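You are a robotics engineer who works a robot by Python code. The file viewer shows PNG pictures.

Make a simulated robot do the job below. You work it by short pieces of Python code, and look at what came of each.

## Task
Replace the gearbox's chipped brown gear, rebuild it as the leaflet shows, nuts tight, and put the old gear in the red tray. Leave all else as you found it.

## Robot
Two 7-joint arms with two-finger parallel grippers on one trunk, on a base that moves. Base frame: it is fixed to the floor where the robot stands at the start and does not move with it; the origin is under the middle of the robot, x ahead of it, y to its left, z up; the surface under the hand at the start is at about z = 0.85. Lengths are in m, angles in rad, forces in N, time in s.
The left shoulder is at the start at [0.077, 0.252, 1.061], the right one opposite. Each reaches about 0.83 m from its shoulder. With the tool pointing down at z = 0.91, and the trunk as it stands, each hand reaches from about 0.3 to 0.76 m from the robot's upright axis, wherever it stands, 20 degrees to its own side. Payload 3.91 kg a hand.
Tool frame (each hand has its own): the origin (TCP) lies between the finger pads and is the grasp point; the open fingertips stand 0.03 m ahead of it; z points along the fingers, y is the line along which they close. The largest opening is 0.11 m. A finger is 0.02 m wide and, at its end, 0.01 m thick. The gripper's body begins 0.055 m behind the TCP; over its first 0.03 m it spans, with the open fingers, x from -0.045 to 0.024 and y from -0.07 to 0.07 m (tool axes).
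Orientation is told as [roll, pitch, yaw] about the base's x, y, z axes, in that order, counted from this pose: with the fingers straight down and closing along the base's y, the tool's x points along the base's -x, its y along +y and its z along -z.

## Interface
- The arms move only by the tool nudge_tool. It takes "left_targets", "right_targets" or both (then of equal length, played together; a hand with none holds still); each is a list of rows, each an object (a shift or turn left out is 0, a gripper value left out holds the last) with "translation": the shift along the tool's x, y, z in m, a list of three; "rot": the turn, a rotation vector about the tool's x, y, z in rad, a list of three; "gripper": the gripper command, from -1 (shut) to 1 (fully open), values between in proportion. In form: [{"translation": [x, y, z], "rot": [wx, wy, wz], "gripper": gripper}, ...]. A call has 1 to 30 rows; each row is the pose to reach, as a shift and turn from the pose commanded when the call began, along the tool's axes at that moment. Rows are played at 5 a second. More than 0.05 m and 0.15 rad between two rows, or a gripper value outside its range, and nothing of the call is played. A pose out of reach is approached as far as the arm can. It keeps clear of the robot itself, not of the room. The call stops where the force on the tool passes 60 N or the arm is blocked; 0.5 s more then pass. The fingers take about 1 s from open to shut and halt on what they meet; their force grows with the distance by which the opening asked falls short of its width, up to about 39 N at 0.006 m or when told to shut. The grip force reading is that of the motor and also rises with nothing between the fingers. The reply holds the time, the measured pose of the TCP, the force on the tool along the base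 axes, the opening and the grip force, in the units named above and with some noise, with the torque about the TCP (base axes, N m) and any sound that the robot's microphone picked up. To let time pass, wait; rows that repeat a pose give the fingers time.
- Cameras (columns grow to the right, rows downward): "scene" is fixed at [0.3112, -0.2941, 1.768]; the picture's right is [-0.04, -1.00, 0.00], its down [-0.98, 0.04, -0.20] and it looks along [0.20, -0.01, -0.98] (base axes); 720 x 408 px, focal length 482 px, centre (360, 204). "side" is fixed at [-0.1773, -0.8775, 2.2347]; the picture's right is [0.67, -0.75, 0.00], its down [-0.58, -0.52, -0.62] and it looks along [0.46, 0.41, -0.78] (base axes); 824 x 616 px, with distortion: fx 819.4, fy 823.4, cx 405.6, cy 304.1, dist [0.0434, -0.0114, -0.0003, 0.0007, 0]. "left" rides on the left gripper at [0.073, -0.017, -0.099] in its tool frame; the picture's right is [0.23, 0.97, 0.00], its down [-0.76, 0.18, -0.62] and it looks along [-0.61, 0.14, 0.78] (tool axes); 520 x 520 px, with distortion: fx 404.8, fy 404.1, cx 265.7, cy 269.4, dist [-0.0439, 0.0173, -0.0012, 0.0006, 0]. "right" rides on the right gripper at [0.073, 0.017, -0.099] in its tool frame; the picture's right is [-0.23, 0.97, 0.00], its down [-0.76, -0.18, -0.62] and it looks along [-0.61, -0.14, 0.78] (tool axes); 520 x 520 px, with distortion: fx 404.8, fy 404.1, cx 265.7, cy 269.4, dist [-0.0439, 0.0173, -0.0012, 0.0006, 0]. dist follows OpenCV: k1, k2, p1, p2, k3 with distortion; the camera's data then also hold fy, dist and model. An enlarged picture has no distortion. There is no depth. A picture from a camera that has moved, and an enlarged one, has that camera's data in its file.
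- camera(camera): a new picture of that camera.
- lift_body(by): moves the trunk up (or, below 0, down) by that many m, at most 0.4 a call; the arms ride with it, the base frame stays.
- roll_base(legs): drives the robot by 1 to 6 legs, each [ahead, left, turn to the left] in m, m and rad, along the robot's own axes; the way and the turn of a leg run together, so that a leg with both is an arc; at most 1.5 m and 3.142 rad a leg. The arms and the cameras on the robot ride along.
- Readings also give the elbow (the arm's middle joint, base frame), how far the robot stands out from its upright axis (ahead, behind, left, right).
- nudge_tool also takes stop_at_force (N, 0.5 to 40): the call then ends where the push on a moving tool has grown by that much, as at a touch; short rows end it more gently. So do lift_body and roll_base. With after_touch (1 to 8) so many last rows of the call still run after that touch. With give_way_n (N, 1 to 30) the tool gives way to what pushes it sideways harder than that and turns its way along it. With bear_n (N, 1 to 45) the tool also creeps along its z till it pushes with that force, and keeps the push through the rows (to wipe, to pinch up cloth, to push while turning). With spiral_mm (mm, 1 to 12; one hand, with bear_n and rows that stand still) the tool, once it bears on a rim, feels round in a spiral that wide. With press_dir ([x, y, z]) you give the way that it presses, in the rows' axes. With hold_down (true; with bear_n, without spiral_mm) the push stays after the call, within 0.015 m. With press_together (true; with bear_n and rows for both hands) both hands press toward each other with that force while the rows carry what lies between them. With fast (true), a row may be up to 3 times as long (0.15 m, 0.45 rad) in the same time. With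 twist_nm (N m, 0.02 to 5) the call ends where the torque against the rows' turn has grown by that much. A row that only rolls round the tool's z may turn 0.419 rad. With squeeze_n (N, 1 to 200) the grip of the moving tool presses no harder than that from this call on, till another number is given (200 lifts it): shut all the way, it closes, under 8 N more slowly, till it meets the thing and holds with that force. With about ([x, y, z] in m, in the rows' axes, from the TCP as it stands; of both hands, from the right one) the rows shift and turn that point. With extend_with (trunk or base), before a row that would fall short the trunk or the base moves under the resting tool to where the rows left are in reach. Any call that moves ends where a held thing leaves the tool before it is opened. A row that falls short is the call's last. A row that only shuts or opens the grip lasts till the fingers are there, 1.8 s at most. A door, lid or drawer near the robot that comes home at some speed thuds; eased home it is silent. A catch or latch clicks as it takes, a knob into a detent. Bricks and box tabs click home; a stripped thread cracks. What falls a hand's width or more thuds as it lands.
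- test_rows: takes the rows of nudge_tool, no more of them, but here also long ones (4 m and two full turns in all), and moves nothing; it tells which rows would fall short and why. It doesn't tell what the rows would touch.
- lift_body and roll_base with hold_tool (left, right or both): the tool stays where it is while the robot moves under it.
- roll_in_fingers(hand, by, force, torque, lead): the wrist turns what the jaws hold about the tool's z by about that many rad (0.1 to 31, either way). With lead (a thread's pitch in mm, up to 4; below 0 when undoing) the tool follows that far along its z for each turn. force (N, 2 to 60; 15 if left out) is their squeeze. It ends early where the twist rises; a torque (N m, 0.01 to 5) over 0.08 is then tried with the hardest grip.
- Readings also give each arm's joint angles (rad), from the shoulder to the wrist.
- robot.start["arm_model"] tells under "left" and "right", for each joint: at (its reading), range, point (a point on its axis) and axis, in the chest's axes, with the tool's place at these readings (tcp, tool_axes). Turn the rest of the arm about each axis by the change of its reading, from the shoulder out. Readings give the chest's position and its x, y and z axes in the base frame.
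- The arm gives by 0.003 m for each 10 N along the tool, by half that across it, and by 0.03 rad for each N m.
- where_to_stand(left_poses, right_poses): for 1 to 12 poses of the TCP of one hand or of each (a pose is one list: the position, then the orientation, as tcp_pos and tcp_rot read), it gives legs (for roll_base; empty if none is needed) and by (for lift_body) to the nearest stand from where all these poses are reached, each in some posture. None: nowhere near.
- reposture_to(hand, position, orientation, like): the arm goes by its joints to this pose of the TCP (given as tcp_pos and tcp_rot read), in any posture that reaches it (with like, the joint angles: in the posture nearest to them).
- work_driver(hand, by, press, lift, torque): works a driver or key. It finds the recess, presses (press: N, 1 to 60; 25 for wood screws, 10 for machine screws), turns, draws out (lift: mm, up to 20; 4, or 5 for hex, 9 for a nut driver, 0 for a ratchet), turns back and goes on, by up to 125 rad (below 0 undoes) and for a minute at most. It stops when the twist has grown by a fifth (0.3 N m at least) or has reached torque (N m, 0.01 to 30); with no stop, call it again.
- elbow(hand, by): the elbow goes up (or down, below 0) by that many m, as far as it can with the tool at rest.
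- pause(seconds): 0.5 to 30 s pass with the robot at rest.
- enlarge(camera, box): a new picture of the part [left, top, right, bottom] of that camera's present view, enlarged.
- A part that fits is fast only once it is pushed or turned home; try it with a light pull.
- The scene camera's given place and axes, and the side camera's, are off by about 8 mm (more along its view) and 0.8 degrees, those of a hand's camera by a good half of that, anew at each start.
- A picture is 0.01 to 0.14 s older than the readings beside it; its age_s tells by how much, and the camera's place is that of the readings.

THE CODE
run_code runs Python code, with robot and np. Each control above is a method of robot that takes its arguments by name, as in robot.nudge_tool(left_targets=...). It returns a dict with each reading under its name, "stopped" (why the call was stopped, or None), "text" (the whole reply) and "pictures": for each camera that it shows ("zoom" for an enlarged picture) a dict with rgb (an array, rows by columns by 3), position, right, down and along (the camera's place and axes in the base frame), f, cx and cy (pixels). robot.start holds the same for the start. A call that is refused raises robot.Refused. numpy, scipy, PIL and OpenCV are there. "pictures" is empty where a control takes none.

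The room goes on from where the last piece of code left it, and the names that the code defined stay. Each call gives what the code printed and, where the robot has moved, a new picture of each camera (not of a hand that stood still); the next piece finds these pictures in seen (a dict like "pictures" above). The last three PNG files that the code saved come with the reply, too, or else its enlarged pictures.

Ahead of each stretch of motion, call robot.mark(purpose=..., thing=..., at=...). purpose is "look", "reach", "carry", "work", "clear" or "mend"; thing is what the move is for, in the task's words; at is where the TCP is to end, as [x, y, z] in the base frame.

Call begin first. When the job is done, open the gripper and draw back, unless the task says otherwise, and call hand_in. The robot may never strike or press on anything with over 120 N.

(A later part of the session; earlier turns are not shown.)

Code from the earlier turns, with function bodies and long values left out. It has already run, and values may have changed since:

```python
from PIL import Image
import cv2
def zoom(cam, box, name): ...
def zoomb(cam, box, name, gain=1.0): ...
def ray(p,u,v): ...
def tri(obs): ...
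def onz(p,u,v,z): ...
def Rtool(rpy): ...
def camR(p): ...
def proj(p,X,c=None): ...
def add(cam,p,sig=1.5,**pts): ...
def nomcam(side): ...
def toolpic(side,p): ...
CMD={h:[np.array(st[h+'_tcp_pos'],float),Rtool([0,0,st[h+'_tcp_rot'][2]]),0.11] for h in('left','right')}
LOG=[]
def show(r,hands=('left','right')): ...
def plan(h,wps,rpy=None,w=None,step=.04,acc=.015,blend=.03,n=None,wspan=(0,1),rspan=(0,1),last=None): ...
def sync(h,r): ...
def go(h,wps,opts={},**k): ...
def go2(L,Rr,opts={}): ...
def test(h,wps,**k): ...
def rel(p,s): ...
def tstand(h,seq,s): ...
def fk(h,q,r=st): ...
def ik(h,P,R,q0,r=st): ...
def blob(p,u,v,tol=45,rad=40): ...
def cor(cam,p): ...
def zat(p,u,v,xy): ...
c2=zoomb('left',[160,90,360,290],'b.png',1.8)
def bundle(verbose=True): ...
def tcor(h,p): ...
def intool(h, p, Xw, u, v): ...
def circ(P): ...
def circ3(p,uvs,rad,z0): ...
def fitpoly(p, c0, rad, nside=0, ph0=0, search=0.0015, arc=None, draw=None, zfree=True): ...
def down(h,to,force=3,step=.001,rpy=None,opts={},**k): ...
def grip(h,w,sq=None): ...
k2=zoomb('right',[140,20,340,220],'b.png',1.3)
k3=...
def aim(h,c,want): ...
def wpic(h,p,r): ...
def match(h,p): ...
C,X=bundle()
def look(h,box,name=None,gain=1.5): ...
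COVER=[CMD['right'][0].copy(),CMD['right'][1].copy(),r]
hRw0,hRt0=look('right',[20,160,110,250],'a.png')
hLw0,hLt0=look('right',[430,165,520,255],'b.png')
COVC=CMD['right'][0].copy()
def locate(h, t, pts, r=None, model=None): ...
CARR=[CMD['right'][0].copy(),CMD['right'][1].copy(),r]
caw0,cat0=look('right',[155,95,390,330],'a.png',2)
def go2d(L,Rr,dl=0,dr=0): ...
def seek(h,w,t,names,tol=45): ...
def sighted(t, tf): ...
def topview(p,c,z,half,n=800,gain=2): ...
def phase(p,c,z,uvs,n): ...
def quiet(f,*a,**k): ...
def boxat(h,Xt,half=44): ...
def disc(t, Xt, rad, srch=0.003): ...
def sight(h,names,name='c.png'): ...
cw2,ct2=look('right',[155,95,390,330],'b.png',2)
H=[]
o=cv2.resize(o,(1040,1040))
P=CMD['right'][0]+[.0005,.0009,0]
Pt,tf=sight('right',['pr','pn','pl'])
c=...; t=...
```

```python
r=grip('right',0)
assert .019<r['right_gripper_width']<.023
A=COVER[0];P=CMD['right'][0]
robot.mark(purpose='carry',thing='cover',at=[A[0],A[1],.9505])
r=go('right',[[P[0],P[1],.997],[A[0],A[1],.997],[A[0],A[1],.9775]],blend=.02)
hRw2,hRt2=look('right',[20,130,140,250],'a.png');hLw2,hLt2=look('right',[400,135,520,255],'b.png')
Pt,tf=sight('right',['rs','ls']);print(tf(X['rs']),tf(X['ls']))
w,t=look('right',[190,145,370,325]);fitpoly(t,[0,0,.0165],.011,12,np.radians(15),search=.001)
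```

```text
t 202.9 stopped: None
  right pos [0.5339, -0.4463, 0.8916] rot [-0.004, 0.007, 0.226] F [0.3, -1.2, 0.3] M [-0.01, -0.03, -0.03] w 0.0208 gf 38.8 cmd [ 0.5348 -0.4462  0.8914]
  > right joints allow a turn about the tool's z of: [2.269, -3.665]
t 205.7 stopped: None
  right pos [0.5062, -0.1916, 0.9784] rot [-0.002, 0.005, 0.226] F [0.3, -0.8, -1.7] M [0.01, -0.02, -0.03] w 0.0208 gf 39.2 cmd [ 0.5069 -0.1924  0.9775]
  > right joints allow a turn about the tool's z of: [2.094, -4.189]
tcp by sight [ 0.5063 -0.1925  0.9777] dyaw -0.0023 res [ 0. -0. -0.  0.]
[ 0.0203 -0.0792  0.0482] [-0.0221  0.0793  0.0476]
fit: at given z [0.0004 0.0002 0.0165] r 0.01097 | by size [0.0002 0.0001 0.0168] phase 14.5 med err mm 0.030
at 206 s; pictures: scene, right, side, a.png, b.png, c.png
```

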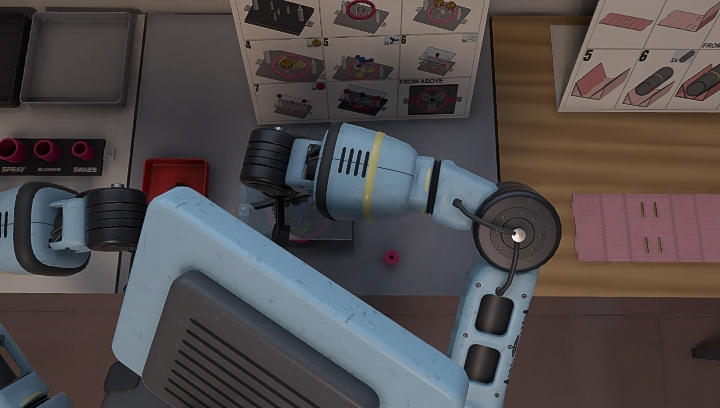

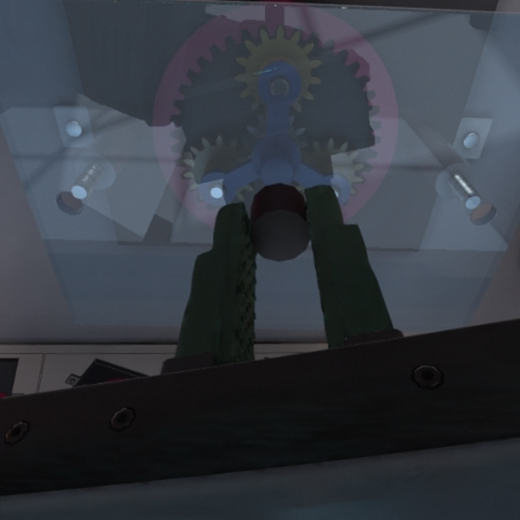

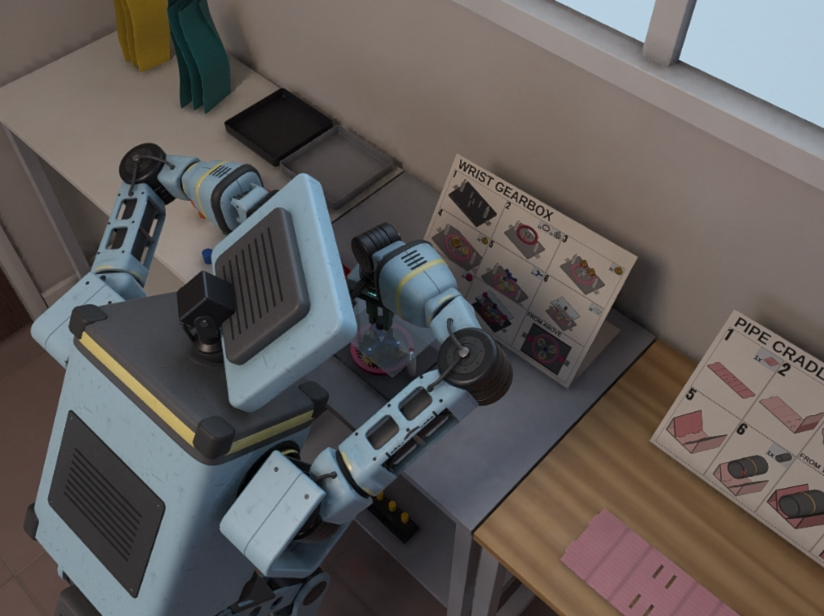

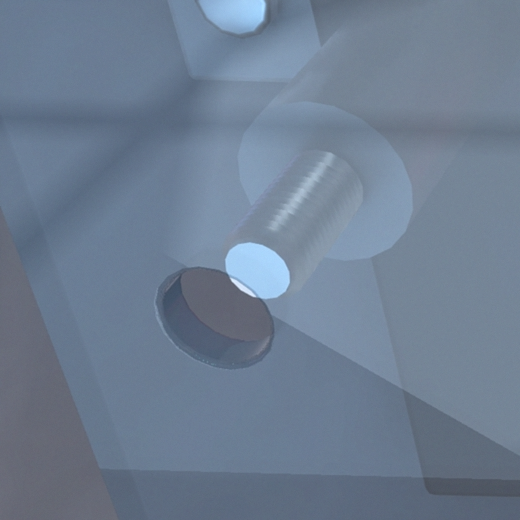

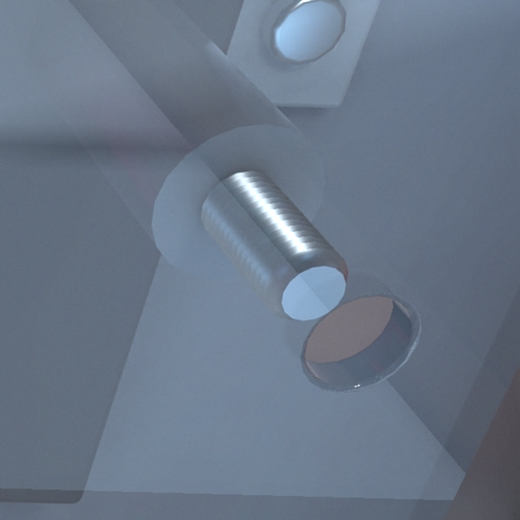

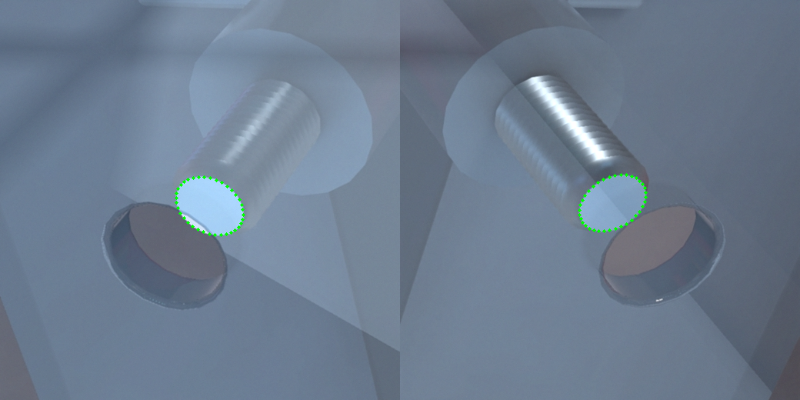

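```python
for z in(.034,.0348,.0356):
    a=onz(hRt2,214.5,318,z);b=onz(hLt2,361,343,z);print(z,a,b,np.linalg.norm(a-b))
sR,sL=tf(X['rs']),tf(X['ls']);D=np.linalg.norm(sR-sL)
o=hRt2['position'];k=D/np.linalg.norm(a-b);a=o+(a-o)*k;b=o+(b-o)*k;print(a,b)
off=((sR+sL)-(a+b))/2;ang=np.arctan2(*(sL-sR)[[1,0]])-np.arctan2(*(b-a)[[1,0]]);print(off,ang)
```

```text
0.034 [ 0.0225 -0.0766  0.034 ] [-0.0192  0.0779  0.034 ] 0.15999251897608602
0.0348 [ 0.0221 -0.0771  0.0348] [-0.0198  0.0782  0.0348] 0.1609386965947657
0.0356 [ 0.0218 -0.0777  0.0356] [-0.0204  0.0786  0.0356] 0.16188487421344536
[ 0.021  -0.0789  0.0375] [-0.0217  0.0795  0.0375]
[-0.0005 -0.0003  0.0104] -0.002261429872637999
at 206 s; pictures: none, as the robot has not moved
```

```python
P=aim('right',[-.0008,-.0001,0],[0,0,0])
r=go('right',[[P[0],P[1],.973],[P[0],P[1],.946]],step=.002,acc=.001,last=.001,blend=.001,opts=dict(stop_at_force=6))
PC=P.copy()
hRw3,hRt3=look('right',[20,160,110,250],'a.png');hLw3,hLt3=look('right',[430,165,520,255],'b.png')
Pt,tf=sight('right',['rs','ls']);print(tf(X['rs']),tf(X['ls']))
print('at first grasp');p2=proj(hRt0,onz(hLt0,426,411,.02))[0];_,tf0=locate('right',hRt0,dict(rs=(194,381),ls=p2),r=COVER[2]);print(tf0(X['rs']),tf0(X['ls']))
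```

```text
t 209.4 stopped: stopped in row 16 (right hand): the force on the tool changed by as much as was asked; the commanded pose now lies on the row's line, as far along as the tool got
  right pos [0.5069, -0.1934, 0.9511] rot [-0.002, 0.005, 0.226] F [0.6, 0.3, -0.2] M [-0.05, 0.01, 0.01] w 0.0208 gf 39.4 cmd [ 0.5069 -0.1934  0.9511]
  > right joints allow a turn about the tool's z of: [2.094, -4.189]
  > stopped in row 16 (right hand): the force on the tool changed by as much as was asked; the commanded pose now lies on the row's line, as far along as the tool got
tcp by sight [ 0.507  -0.193   0.9523] dyaw -0.0017 res [-0. -0.  0.  0.]
[ 0.021  -0.0786  0.0228] [-0.0215  0.0799  0.0222]
at first grasp
tcp by sight [ 0.5066 -0.1929  0.9509] dyaw -0.0009 res [ 0. -0. -0.  0.]
[ 0.0206 -0.0788  0.0215] [-0.0214  0.0798  0.0209]
at 209 s; pictures: scene, right, side, a.png, b.png, c.png
```

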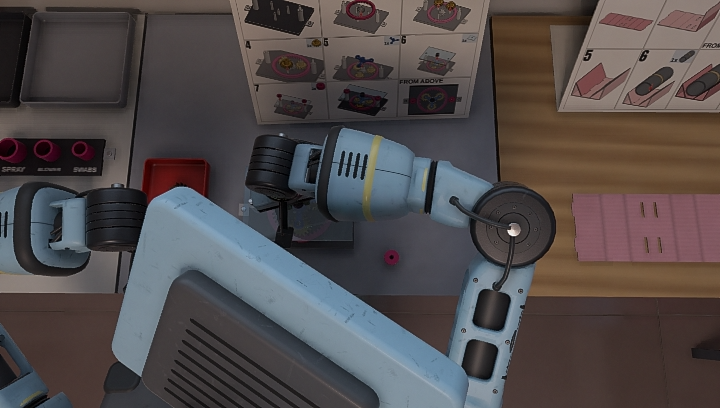

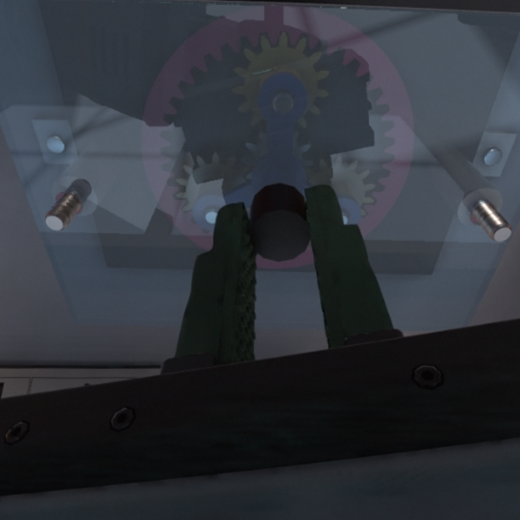

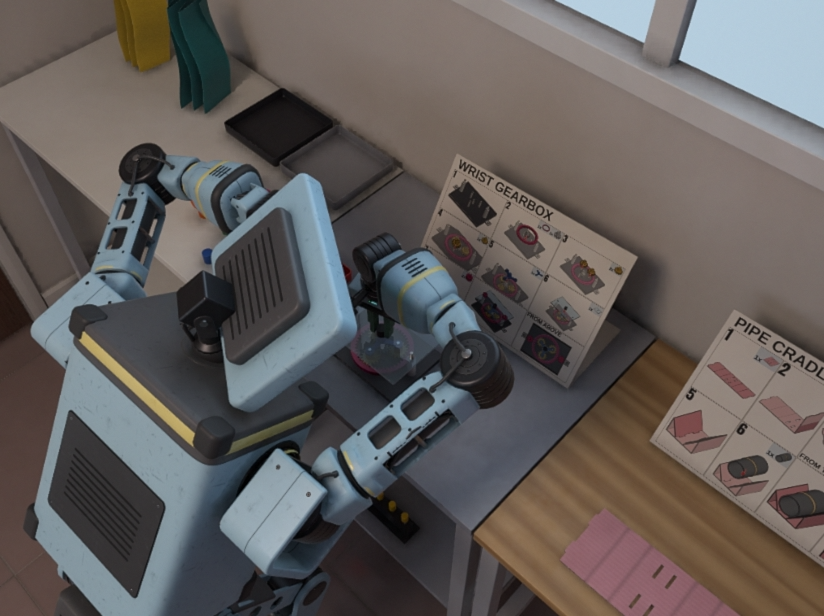

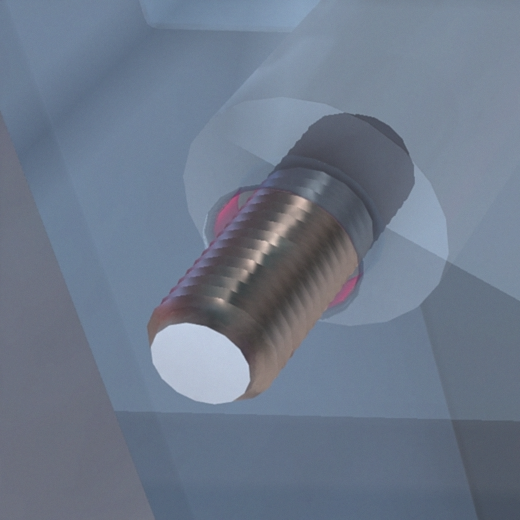

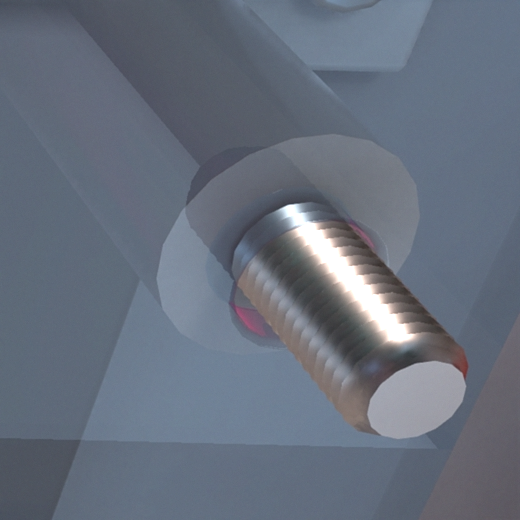

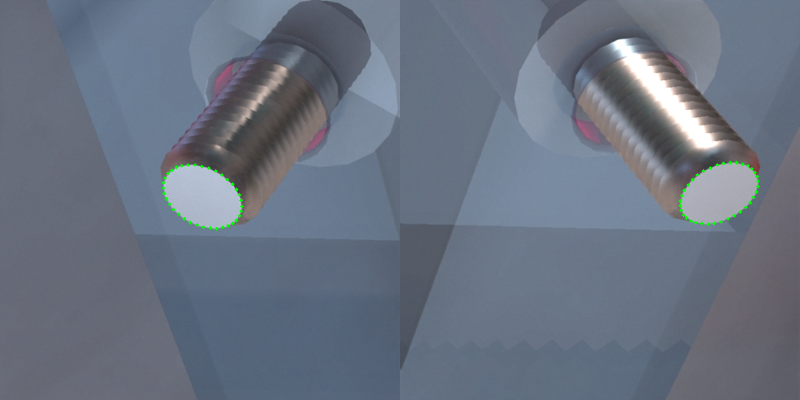

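```python
sn=cor('scene',robot.enlarge(camera='scene',box=[362,228,422,288])['pictures']['zoom'])
cNR,phR=fitpoly(sn,[.4104,-.3606,.866],.014,12,0,search=.003,zfree=False)
w,t=look('left',[170,20,370,220]);cNL,phL=fitpoly(w,[.435,0,.866],.014,12,0,search=.003,zfree=False)
def flat(ph,near): return near+((ph+np.pi/12-near+np.pi/12)%(np.pi/6)-np.pi/12)
yR,yL=flat(phR,.4),flat(phL,-.3);print(yR,yL)
robot.mark(purpose='clear',thing='cover',at=[.507,-.1925,.995])
CMD['right'][0]=np.array([PC[0],PC[1],.9515]);CMD['right'][1]=Rtool([-.001,.003,.226])
grip('right',.042)
CMD['left'][1]=Rtool([.001,.002,-.298])
robot.mark(purpose='reach',thing='nuts',at=[cNR[0],cNR[1],.885])
r=go2d(dict(wps=[[cNL[0],cNL[1],.906]],rpy=[0,0,yL],step=.02,acc=.008),dict(wps=[[PC[0],PC[1],1.0],[cNR[0],cNR[1],.99],[cNR[0],cNR[1],.906]],rpy=[0,0,yR],rspan=(.15,.9),blend=.025),dl=4)
NT={}
for h,b,nm in(('left',[170,100,360,290],'a.png'),('right',[185,110,375,300],'b.png')):
    w,t=look(h,b);c,_=disc(t,np.array([0,0,.04]),.0137,.004);NT[h],_=fitpoly(t,c,.014,12,np.radians(15),search=.001,draw=nm)
```

```text
fit: at given z [ 0.4088 -0.3597  0.866 ] r 0.01408 | by size [ 0.4083 -0.3594  0.871 ] phase 2.0 med err mm 0.030
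fit: at given z [0.4356 0.0021 0.866 ] r 0.01409 | by size [0.4352 0.0021 0.8673] phase 3.3 med err mm 0.018
0.29640654059812055 -0.20403038626556935
t 210.0 stopped: None
  right pos [0.5069, -0.1934, 0.951] rot [-0.004, 0.005, 0.226] F [0.2, 0.5, -0.8] M [-0.04, -0.04, 0.02] w 0.0421 gf 0.0 cmd [ 0.5077 -0.1923  0.9515]
  > right joints allow a turn about the tool's z of: [2.094, -4.189]
every row is in reach 10 least gap 0.2056012578801094
t 212.4 stopped: None
  left pos [0.4369, 0.0017, 0.9072] rot [0.005, -0.004, -0.206] F [0.3, -0.1, 0.2] M [-0.03, -0.02, 0.0] w 0.0414 gf 0.1 cmd [0.4356 0.0021 0.906 ]
  right pos [0.407, -0.36, 0.9082] rot [-0.002, -0.005, 0.297] F [-0.9, 0.5, 0.1] M [0.01, 0.04, 0.03] w 0.0421 gf 0.0 cmd [ 0.4088 -0.3597  0.906 ]
  > left joints allow a turn about the tool's z of: [4.189, -1.745]
  > right joints allow a turn about the tool's z of: [1.92, -4.014]
[0.385, 0.3052, 1.0814] [0.325, -0.6567, 1.1223]
fit: at given z [ 0.0027 -0.0008  0.04  ] r 0.01386 | by size [ 0.002  -0.0007  0.0413] phase 14.8 med err mm 0.024
fit: at given z [-0.0018 -0.0008  0.04  ] r 0.01389 | by size [-0.0024 -0.0009  0.0411] phase 14.5 med err mm 0.020
at 212 s; pictures: scene, right, left, side, a.png, b.png
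```

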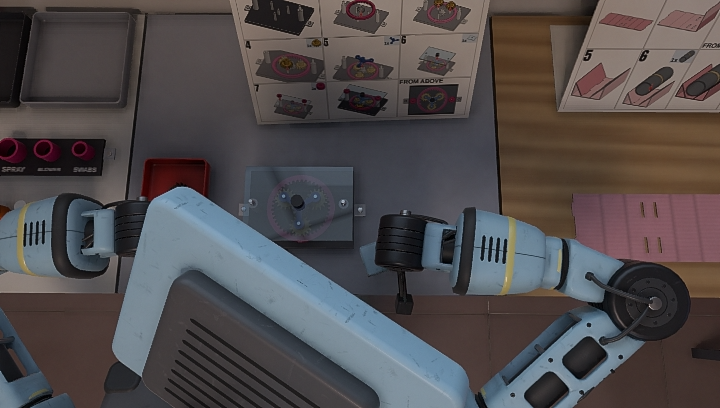

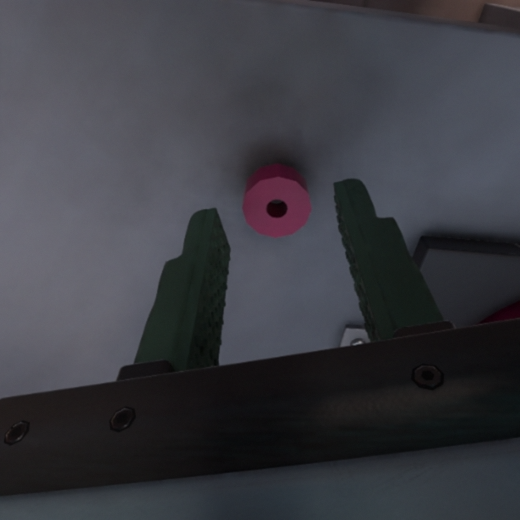

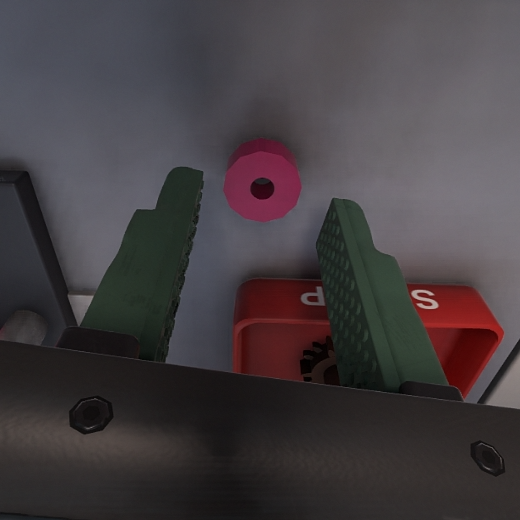

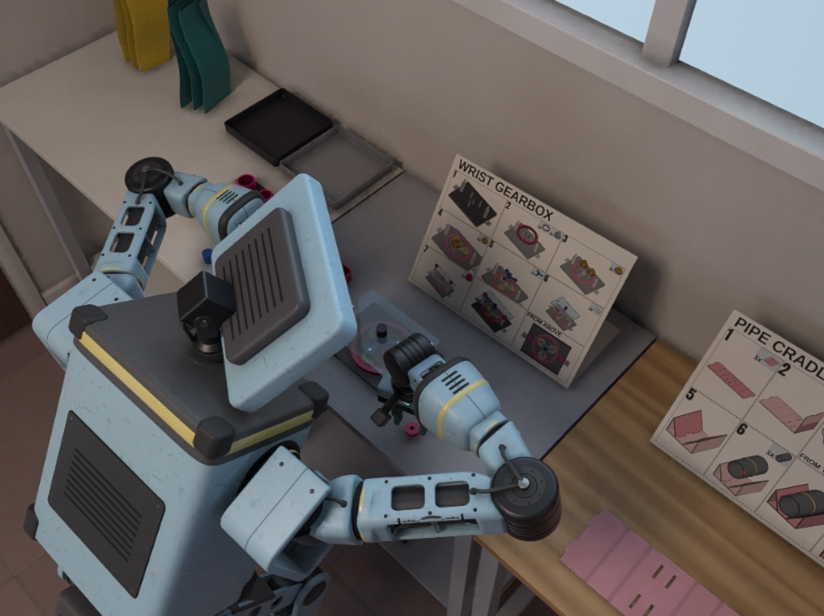

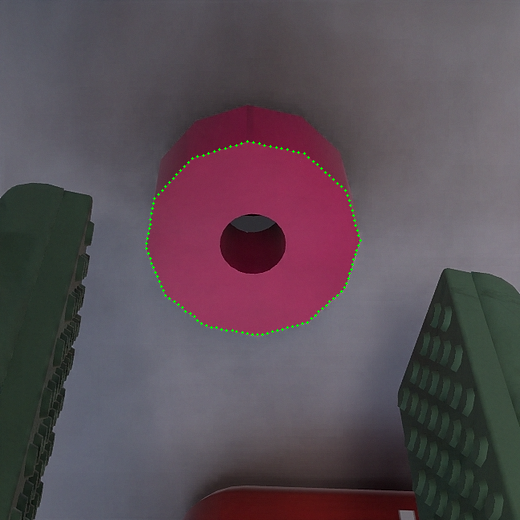

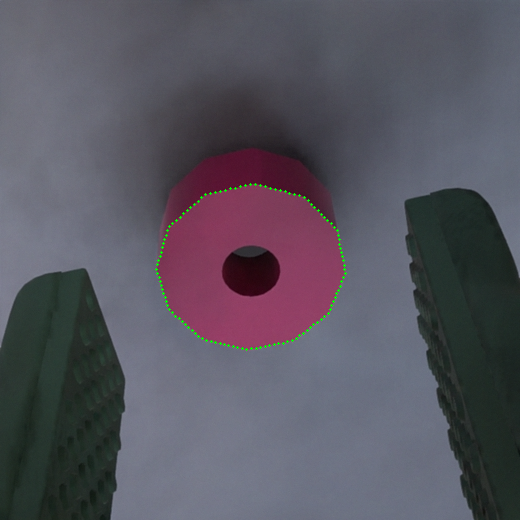

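```python
TL=aim('left',NT['left']*[.8,.8,1],[0,0,.0188]);TR=aim('right',NT['right']*[.8,.8,1],[0,0,.0188])
r=go2(dict(wps=[TL],acc=.007),dict(wps=[TR],acc=.007))
BOX={'left':[170,130,350,310],'right':[190,145,370,325]}
def nutin(h,z=.0188,nm=None):
    w,t=look(h,BOX[h]);c,_=disc(t,np.array([0,0,z]),.0137,.003);return fitpoly(t,c,.014,12,np.radians(15),search=.001,draw=nm)[0]
e=[nutin('left'),nutin('right')]
if max(abs(x[0]) for x in e)<.0012:
    r=robot.nudge_tool(left_targets=[{'gripper':-1}],right_targets=[{'gripper':-1}]);CMD['left'][2]=CMD['right'][2]=0;show(r)
    NT={'left':nutin('left',nm='a.png'),'right':nutin('right',nm='b.png')}
```

```text
t 213.7 stopped: None
  left pos [0.4343, 0.0027, 0.8855] rot [0.005, -0.004, -0.206] F [0.3, -1.0, -0.3] M [0.02, 0.02, -0.02] w 0.0414 gf 0.1 cmd [0.434  0.0019 0.8835]
  right pos [0.4104, -0.3605, 0.8844] rot [-0.002, -0.005, 0.297] F [-0.1, -0.8, 0.2] M [-0.01, 0.0, -0.01] w 0.0421 gf 0.0 cmd [ 0.4109 -0.3599  0.8837]
  > left joints allow a turn about the tool's z of: [4.189, -1.571]
  > right joints allow a turn about the tool's z of: [1.92, -4.014]
fit: at given z [-0.0001 -0.0002  0.0188] r 0.01395 | by size [-0.0003 -0.0001  0.0192] phase 15.1 med err mm 0.026
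fit: at given z [ 0.001  -0.0001  0.0188] r 0.01398 | by size [ 0.0009 -0.0001  0.019 ] phase 14.5 med err mm 0.017
t 214.2 stopped: None
  left pos [0.4347, 0.0015, 0.8849] rot [0.005, -0.004, -0.206] F [-1.2, -0.1, 0.2] M [0.01, -0.01, 0.0] w 0.0258 gf 39.2 cmd [0.434  0.0019 0.8835]
  right pos [0.4104, -0.3605, 0.8844] rot [-0.002, -0.005, 0.297] F [0.6, 0.1, 0.6] M [-0.06, -0.02, -0.01] w 0.0259 gf 39.1 cmd [ 0.4109 -0.3599  0.8837]
  > left joints allow a turn about the tool's z of: [4.189, -1.571]
  > right joints allow a turn about the tool's z of: [1.92, -4.014]
fit: at given z [-0.0005  0.0001  0.0188] r 0.01406 | by size [-0.0002  0.0001  0.0183] phase 14.7 med err mm 0.029
fit: at given z [0.001  0.0001 0.0188] r 0.01397 | by size [0.0008 0.0001 0.019 ] phase 15.3 med err mm 0.027
at 214 s; pictures: scene, right, left, side, a.png, b.png
```

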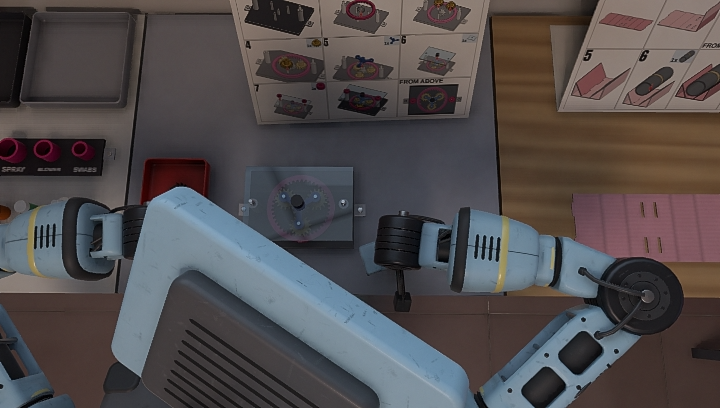

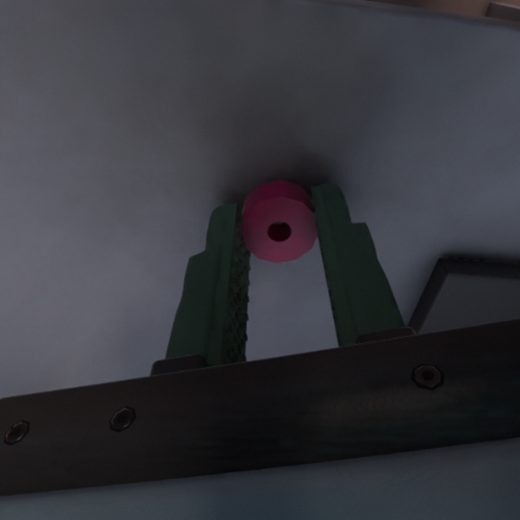

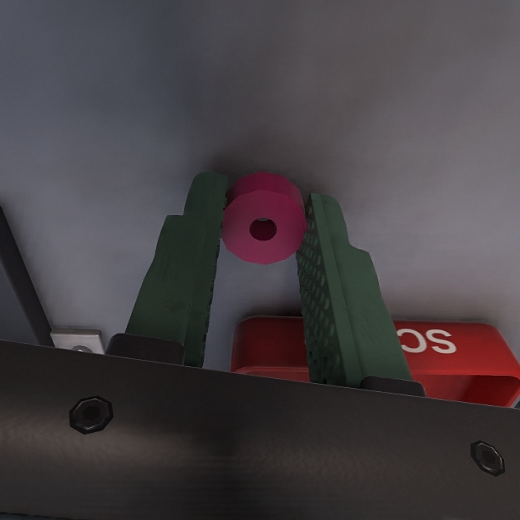

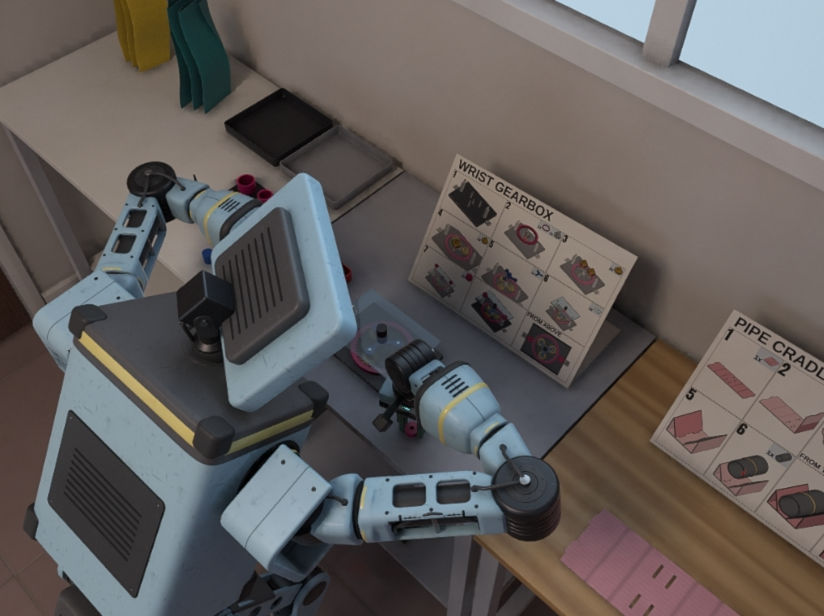

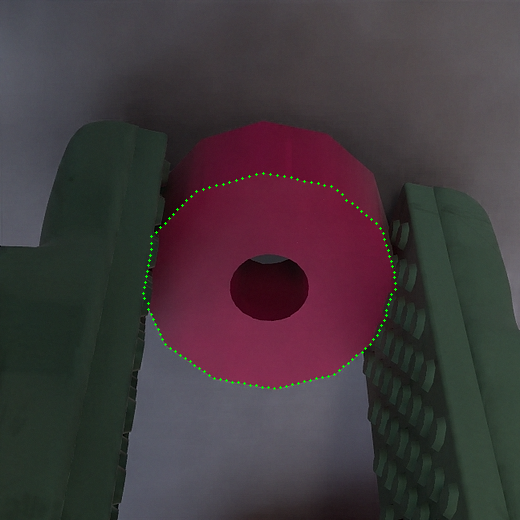

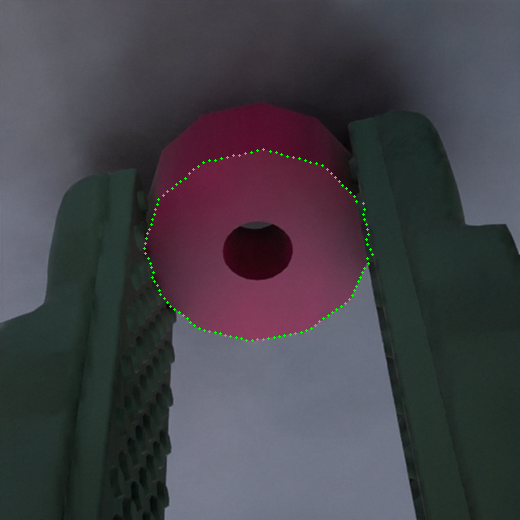

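```python
for nm,p,h in(('rt',k3,'right'),('rt',k2,'right'),('lt',c2,'left')):
    fitpoly(cor(h,match(h,p)),X[nm],.0036,search=.0008,zfree=False)
RS=X['rs'];P=CMD['right'][0]
robot.mark(purpose='carry',thing='right nut',at=[RS[0],RS[1],.956])
T=np.array([RS[0],RS[1],.972])-Rtool([0,0,.226])@np.array([.0009,.0001,0])
r=go('right',[[P[0],P[1],.995],[T[0],T[1],.995],T],rpy=[0,0,.226],blend=.025)
w,t=look('right',[140,0,520,380],'a.png')
Pt,tf=sight('right',['pn','pr']);print('stud in tool',tf(RS))
w2,t2=look('right',[160,90,360,290],'b.png')
```

```text
fit: at given z [ 0.5034 -0.305   0.8558] r 0.00405 | by size [ 0.4946 -0.3025  0.8807] phase 0.0 med err mm 0.033
fit: at given z [ 0.5032 -0.3037  0.8558] r 0.00408 | by size [ 0.4938 -0.3009  0.8909] phase 0.0 med err mm 0.076
fit: at given z [ 0.5119 -0.0799  0.8558] r 0.00409 | by size [ 0.5034 -0.0831  0.8813] phase 0.0 med err mm 0.050
t 216.4 stopped: None
  right pos [0.5029, -0.2733, 0.9734] rot [-0.003, 0.003, 0.225] F [0.5, -0.4, 0.0] M [0.04, -0.02, -0.03] w 0.0259 gf 38.8 cmd [ 0.5048 -0.2743  0.972 ]
  > right joints allow a turn about the tool's z of: [2.094, -4.014]
tcp by sight [ 0.5035 -0.2732  0.9735] dyaw -0.0009 res [ 0.  0. -0. -0.]
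stud in tool [-0.0003 -0.0011  0.0438]
at 216 s; pictures: scene, right, side, a.png, c.png, b.png
```

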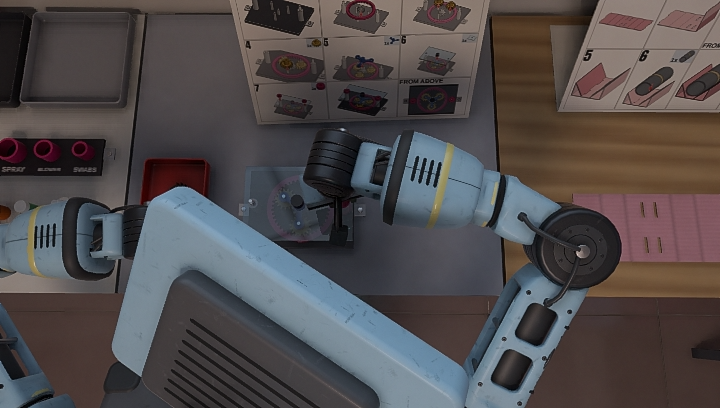

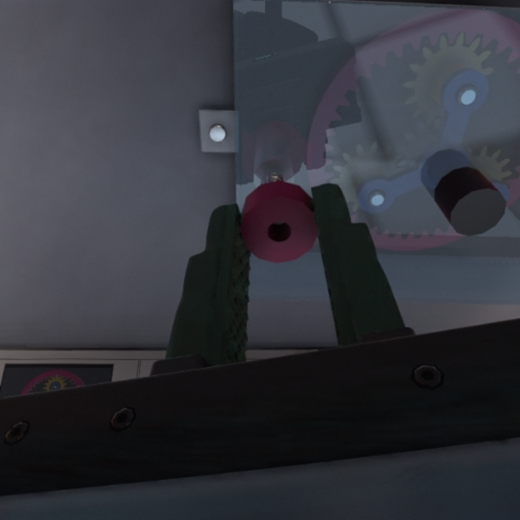

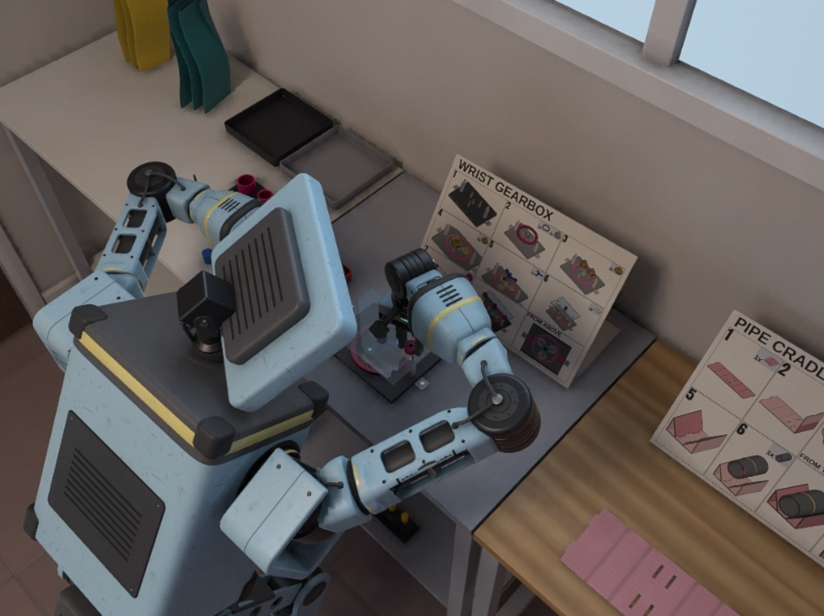

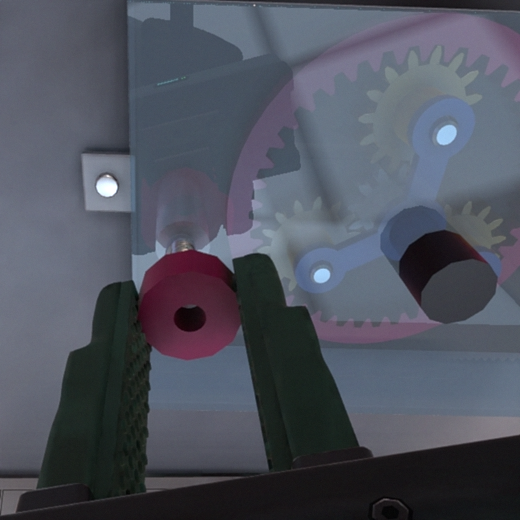

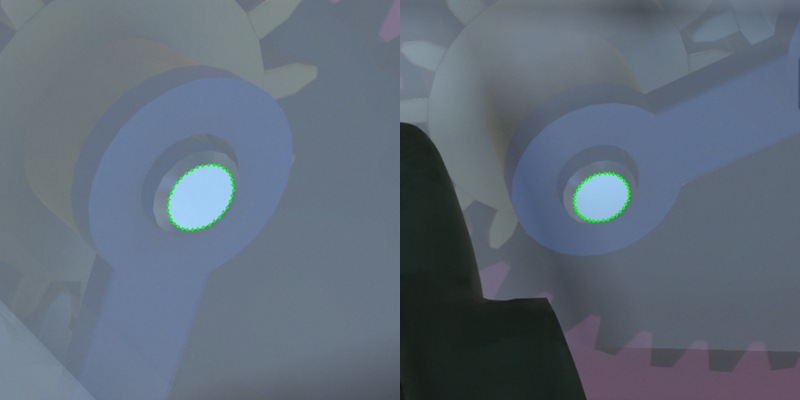

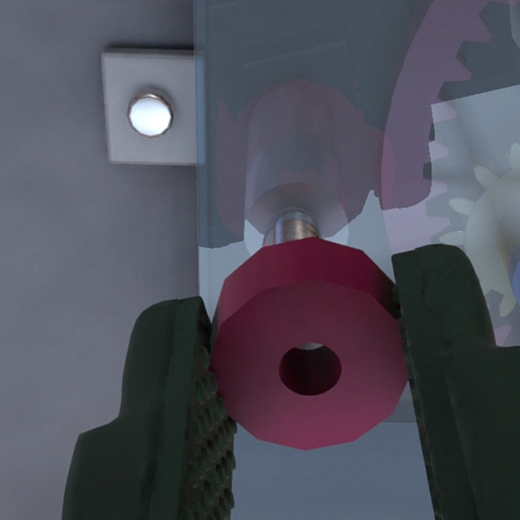

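```python
def sight(h,names,name='c.png'):
    r=LOG[-1];R=Rtool(r[h+'_tcp_rot']);P=np.array(r[h+'_tcp_pos']);pts={};ims=[];t0=None
    for n in names:
        Xt=R.T@(X[n]-P);w,t=look(h,boxat(h,Xt));c,o=disc(t,Xt,.004 if n in('lt','rt') else .003);t0=t0 or t;pts[n]=proj(t0,c)[0];ims.append(cv2.resize(o,(300,300)))
    Image.fromarray(np.hstack(ims)).save(name)
    return locate(h,t0,pts)
Pt,tf=sight('right',['pn','pr','rt']);print('stud in tool',tf(RS))
NA=np.array([.0009,.0001])
assert np.linalg.norm(tf(RS)-[-.0003,-.0011,.0438])<.0015
r=go('right',[aim('right',tf(RS),[NA[0],NA[1],.038])],acc=.002,step=.003)
Pt,tf=sight('right',['pn','pr','rt']);e=tf(RS)[:2]-NA;print('stud in tool',tf(RS),e)
if np.linalg.norm(e)<.001:
    T=aim('right',tf(RS),[NA[0],NA[1],.021]);print(T)
    r=down('right',T,force=4,step=.001)
    Pt,tf=sight('right',['pn','rt']);print('stud in tool',tf(RS))
nutin('right',nm='a.png')
_=zoomb('side',[335,300,450,400],'b.png',1.7)
```

```text
tcp by sight [ 0.5038 -0.2729  0.9729] dyaw -0.0002 res [ 0.5 -0.9 -1.6  1.   1.1  0.1]
stud in tool [ 0.0001 -0.0013  0.0431]
t 217.3 stopped: None
  right pos [0.5051, -0.276, 0.9674] rot [-0.003, 0.005, 0.225] F [0.0, 0.3, -0.5] M [0.02, -0.01, -0.04] w 0.0259 gf 39.1 cmd [ 0.5059 -0.2754  0.9669]
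  > right joints allow a turn about the tool's z of: [2.094, -4.014]
tcp by sight [ 0.5046 -0.2747  0.9673] dyaw 0.0004 res [ 0.5 -1.  -1.6  1.2  1.2 -0. ]
stud in tool [0.0005 0.0006 0.0376] [-0.0004  0.0005]
[ 0.5061 -0.2749  0.9503]
t 221.1 stopped: stopped in row 16 (right hand): the force on the tool changed by as much as was asked; the commanded pose now lies on the row's line, as far along as the tool got
  right pos [0.5051, -0.2737, 0.956] rot [-0.001, 0.003, 0.225] F [-0.3, 0.5, 0.3] M [0.02, 0.01, 0.03] w 0.0251 gf 39.3 cmd [ 0.5051 -0.2737  0.956 ]
  > right joints allow a turn about the tool's z of: [2.094, -4.014]
  > stopped in row 16 (right hand): the force on the tool changed by as much as was asked; the commanded pose now lies on the row's line, as far along as the tool got
tcp by sight [ 0.5051 -0.274   0.9555] dyaw 0.0016 res [-0. -0.  0.  0.]
stud in tool [ 0.0012 -0.      0.0258]
fit: at given z [0.0015 0.0001 0.0188] r 0.01398 | by size [0.0014 0.0001 0.0189] phase 21.5 med err mm 0.025
at 221 s; pictures: scene, right, side, c.png, a.png, b.png
```

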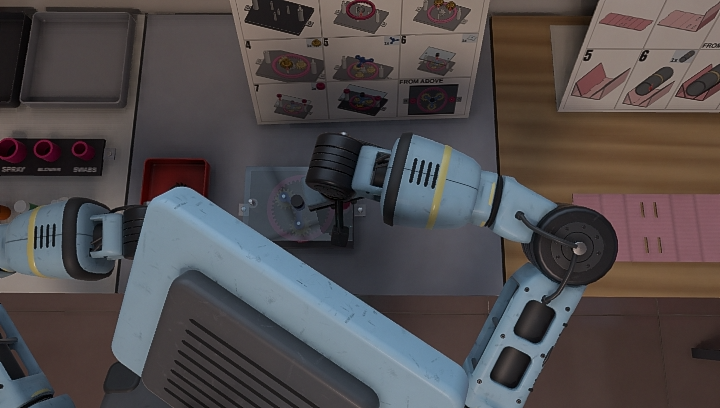

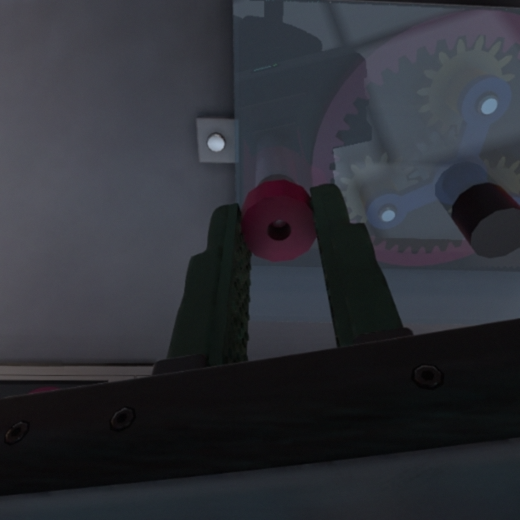

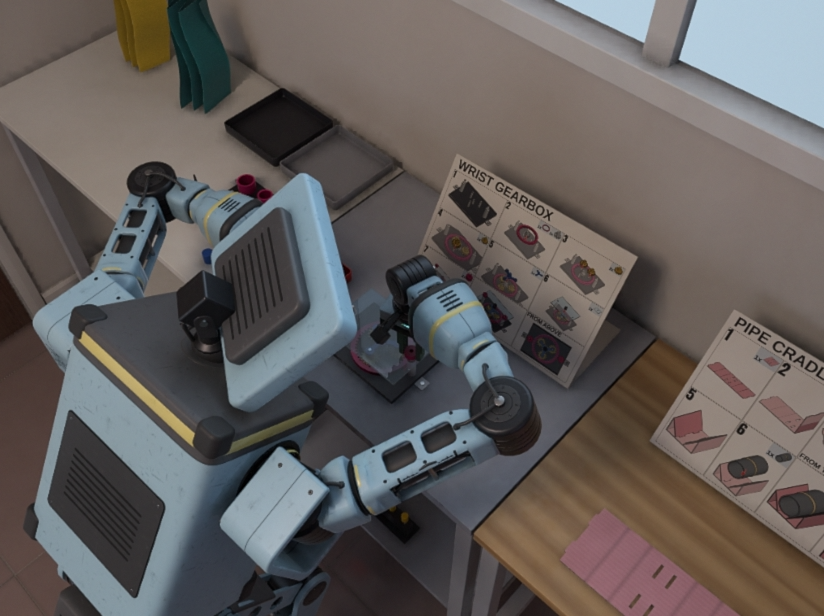

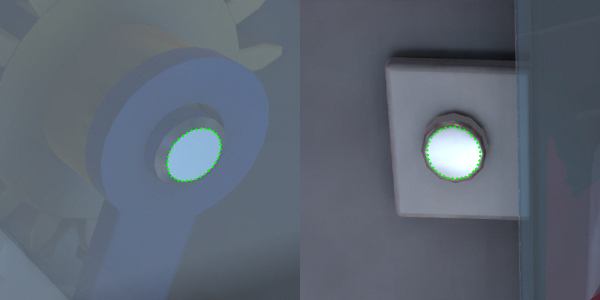

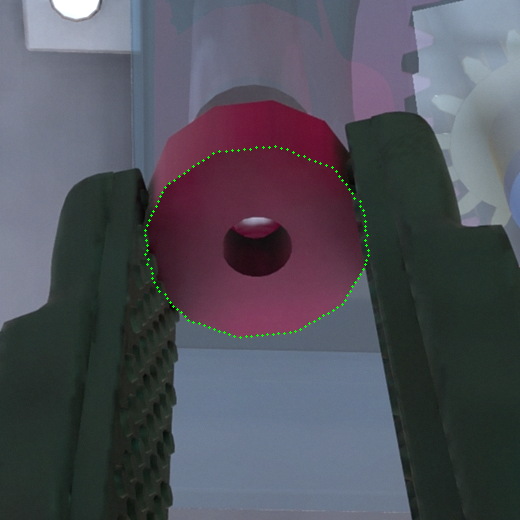

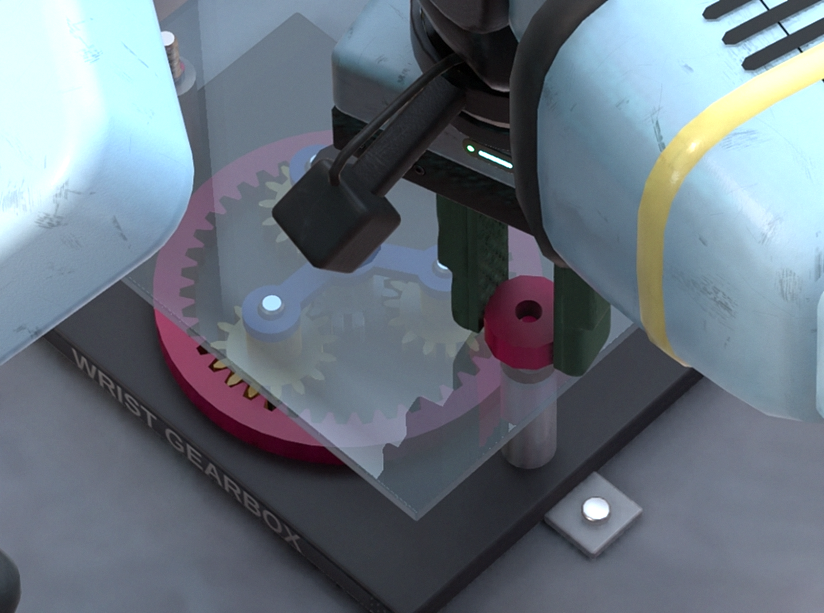

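```python
robot.mark(purpose='work',thing='right nut',at=[RS[0],RS[1],.951])
r=robot.roll_in_fingers(hand='right',by=31,force=20,torque=.6,lead=1.25);show(r,('right',));print(r['text'])
c=nutin('right',nm='a.png')
Pt,tf=sight('right',['rs','rt']);print('stud in tool',tf(RS))
_=zoomb('side',[335,300,450,400],'b.png',1.7)
```

```text
t 281.3 stopped: None
  right pos [0.5048, -0.2754, 0.9514] rot [-0.001, 0.004, -1.523] F [0.1, 0.1, -0.8] M [0.01, -0.02, -0.01] w 0.0393 gf 0.0 cmd [ 0.5051 -0.2737  0.956 ]
  > fingers rolled: 26.878
  > strokes: 10
time_s: 281.3
left_tcp_pos: [0.4348, 0.0015, 0.885]
left_tcp_rot: [0.005, -0.004, -0.206]
left_contact_force: [0.9, -1.1, -0.1]
left_mean force: [0.36, -0.12, 0.06]
left_moment: [0.02, 0.06, -0.03]
left_gripper_width: 0.0255
left_grasp_force: 39.4
left_joint angles: [2.159, 0.742, -1.541, 2.246, 1.607, -1.6, 1.3]
left_elbow: [0.3878, 0.3067, 1.0647]
right_tcp_pos: [0.5048, -0.2754, 0.9514]
right_tcp_rot: [-0.001, 0.004, -1.523]
right_contact_force: [0.1, 0.1, -0.8]
right_mean force: [0.11, 0.38, -0.17]
right_moment: [0.01, -0.02, -0.01]
right_gripper_width: 0.0393
right_grasp_force: 0.0
right_joint angles: [1.929, 0.51, -1.061, 1.929, 1.536, -2.011, 2.883]
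right_elbow: [0.416, -0.5449, 1.0159]
trunk travel left (down, up): [-0.323, 0.192]
robot x, y, heading: [0.0432, -0.1479, -0.001]
stands out: [0.521, 0.312, 0.518, 0.465]
chest position: [0.1, -0.1501, 1.0701]
chest axes: [[0.844, -0.0013, -0.5363], [0.0015, 1.0, 0.0], [0.5363, -0.0008, 0.844]]
fingers rolled: 26.878
strokes: 10
fit: at given z [0.001  0.0001 0.0188] r 0.01392 | by size [0.0006 0.0001 0.0195] phase 2.4 med err mm 0.022
tcp by sight [ 0.5041 -0.2707  0.9578] dyaw 0.1133 res [-2.4  0.8  3.6 -1.2]
stud in tool [-0.0037 -0.0008  0.0281]
at 281 s; pictures: scene, right, side, a.png, c.png, b.png
```

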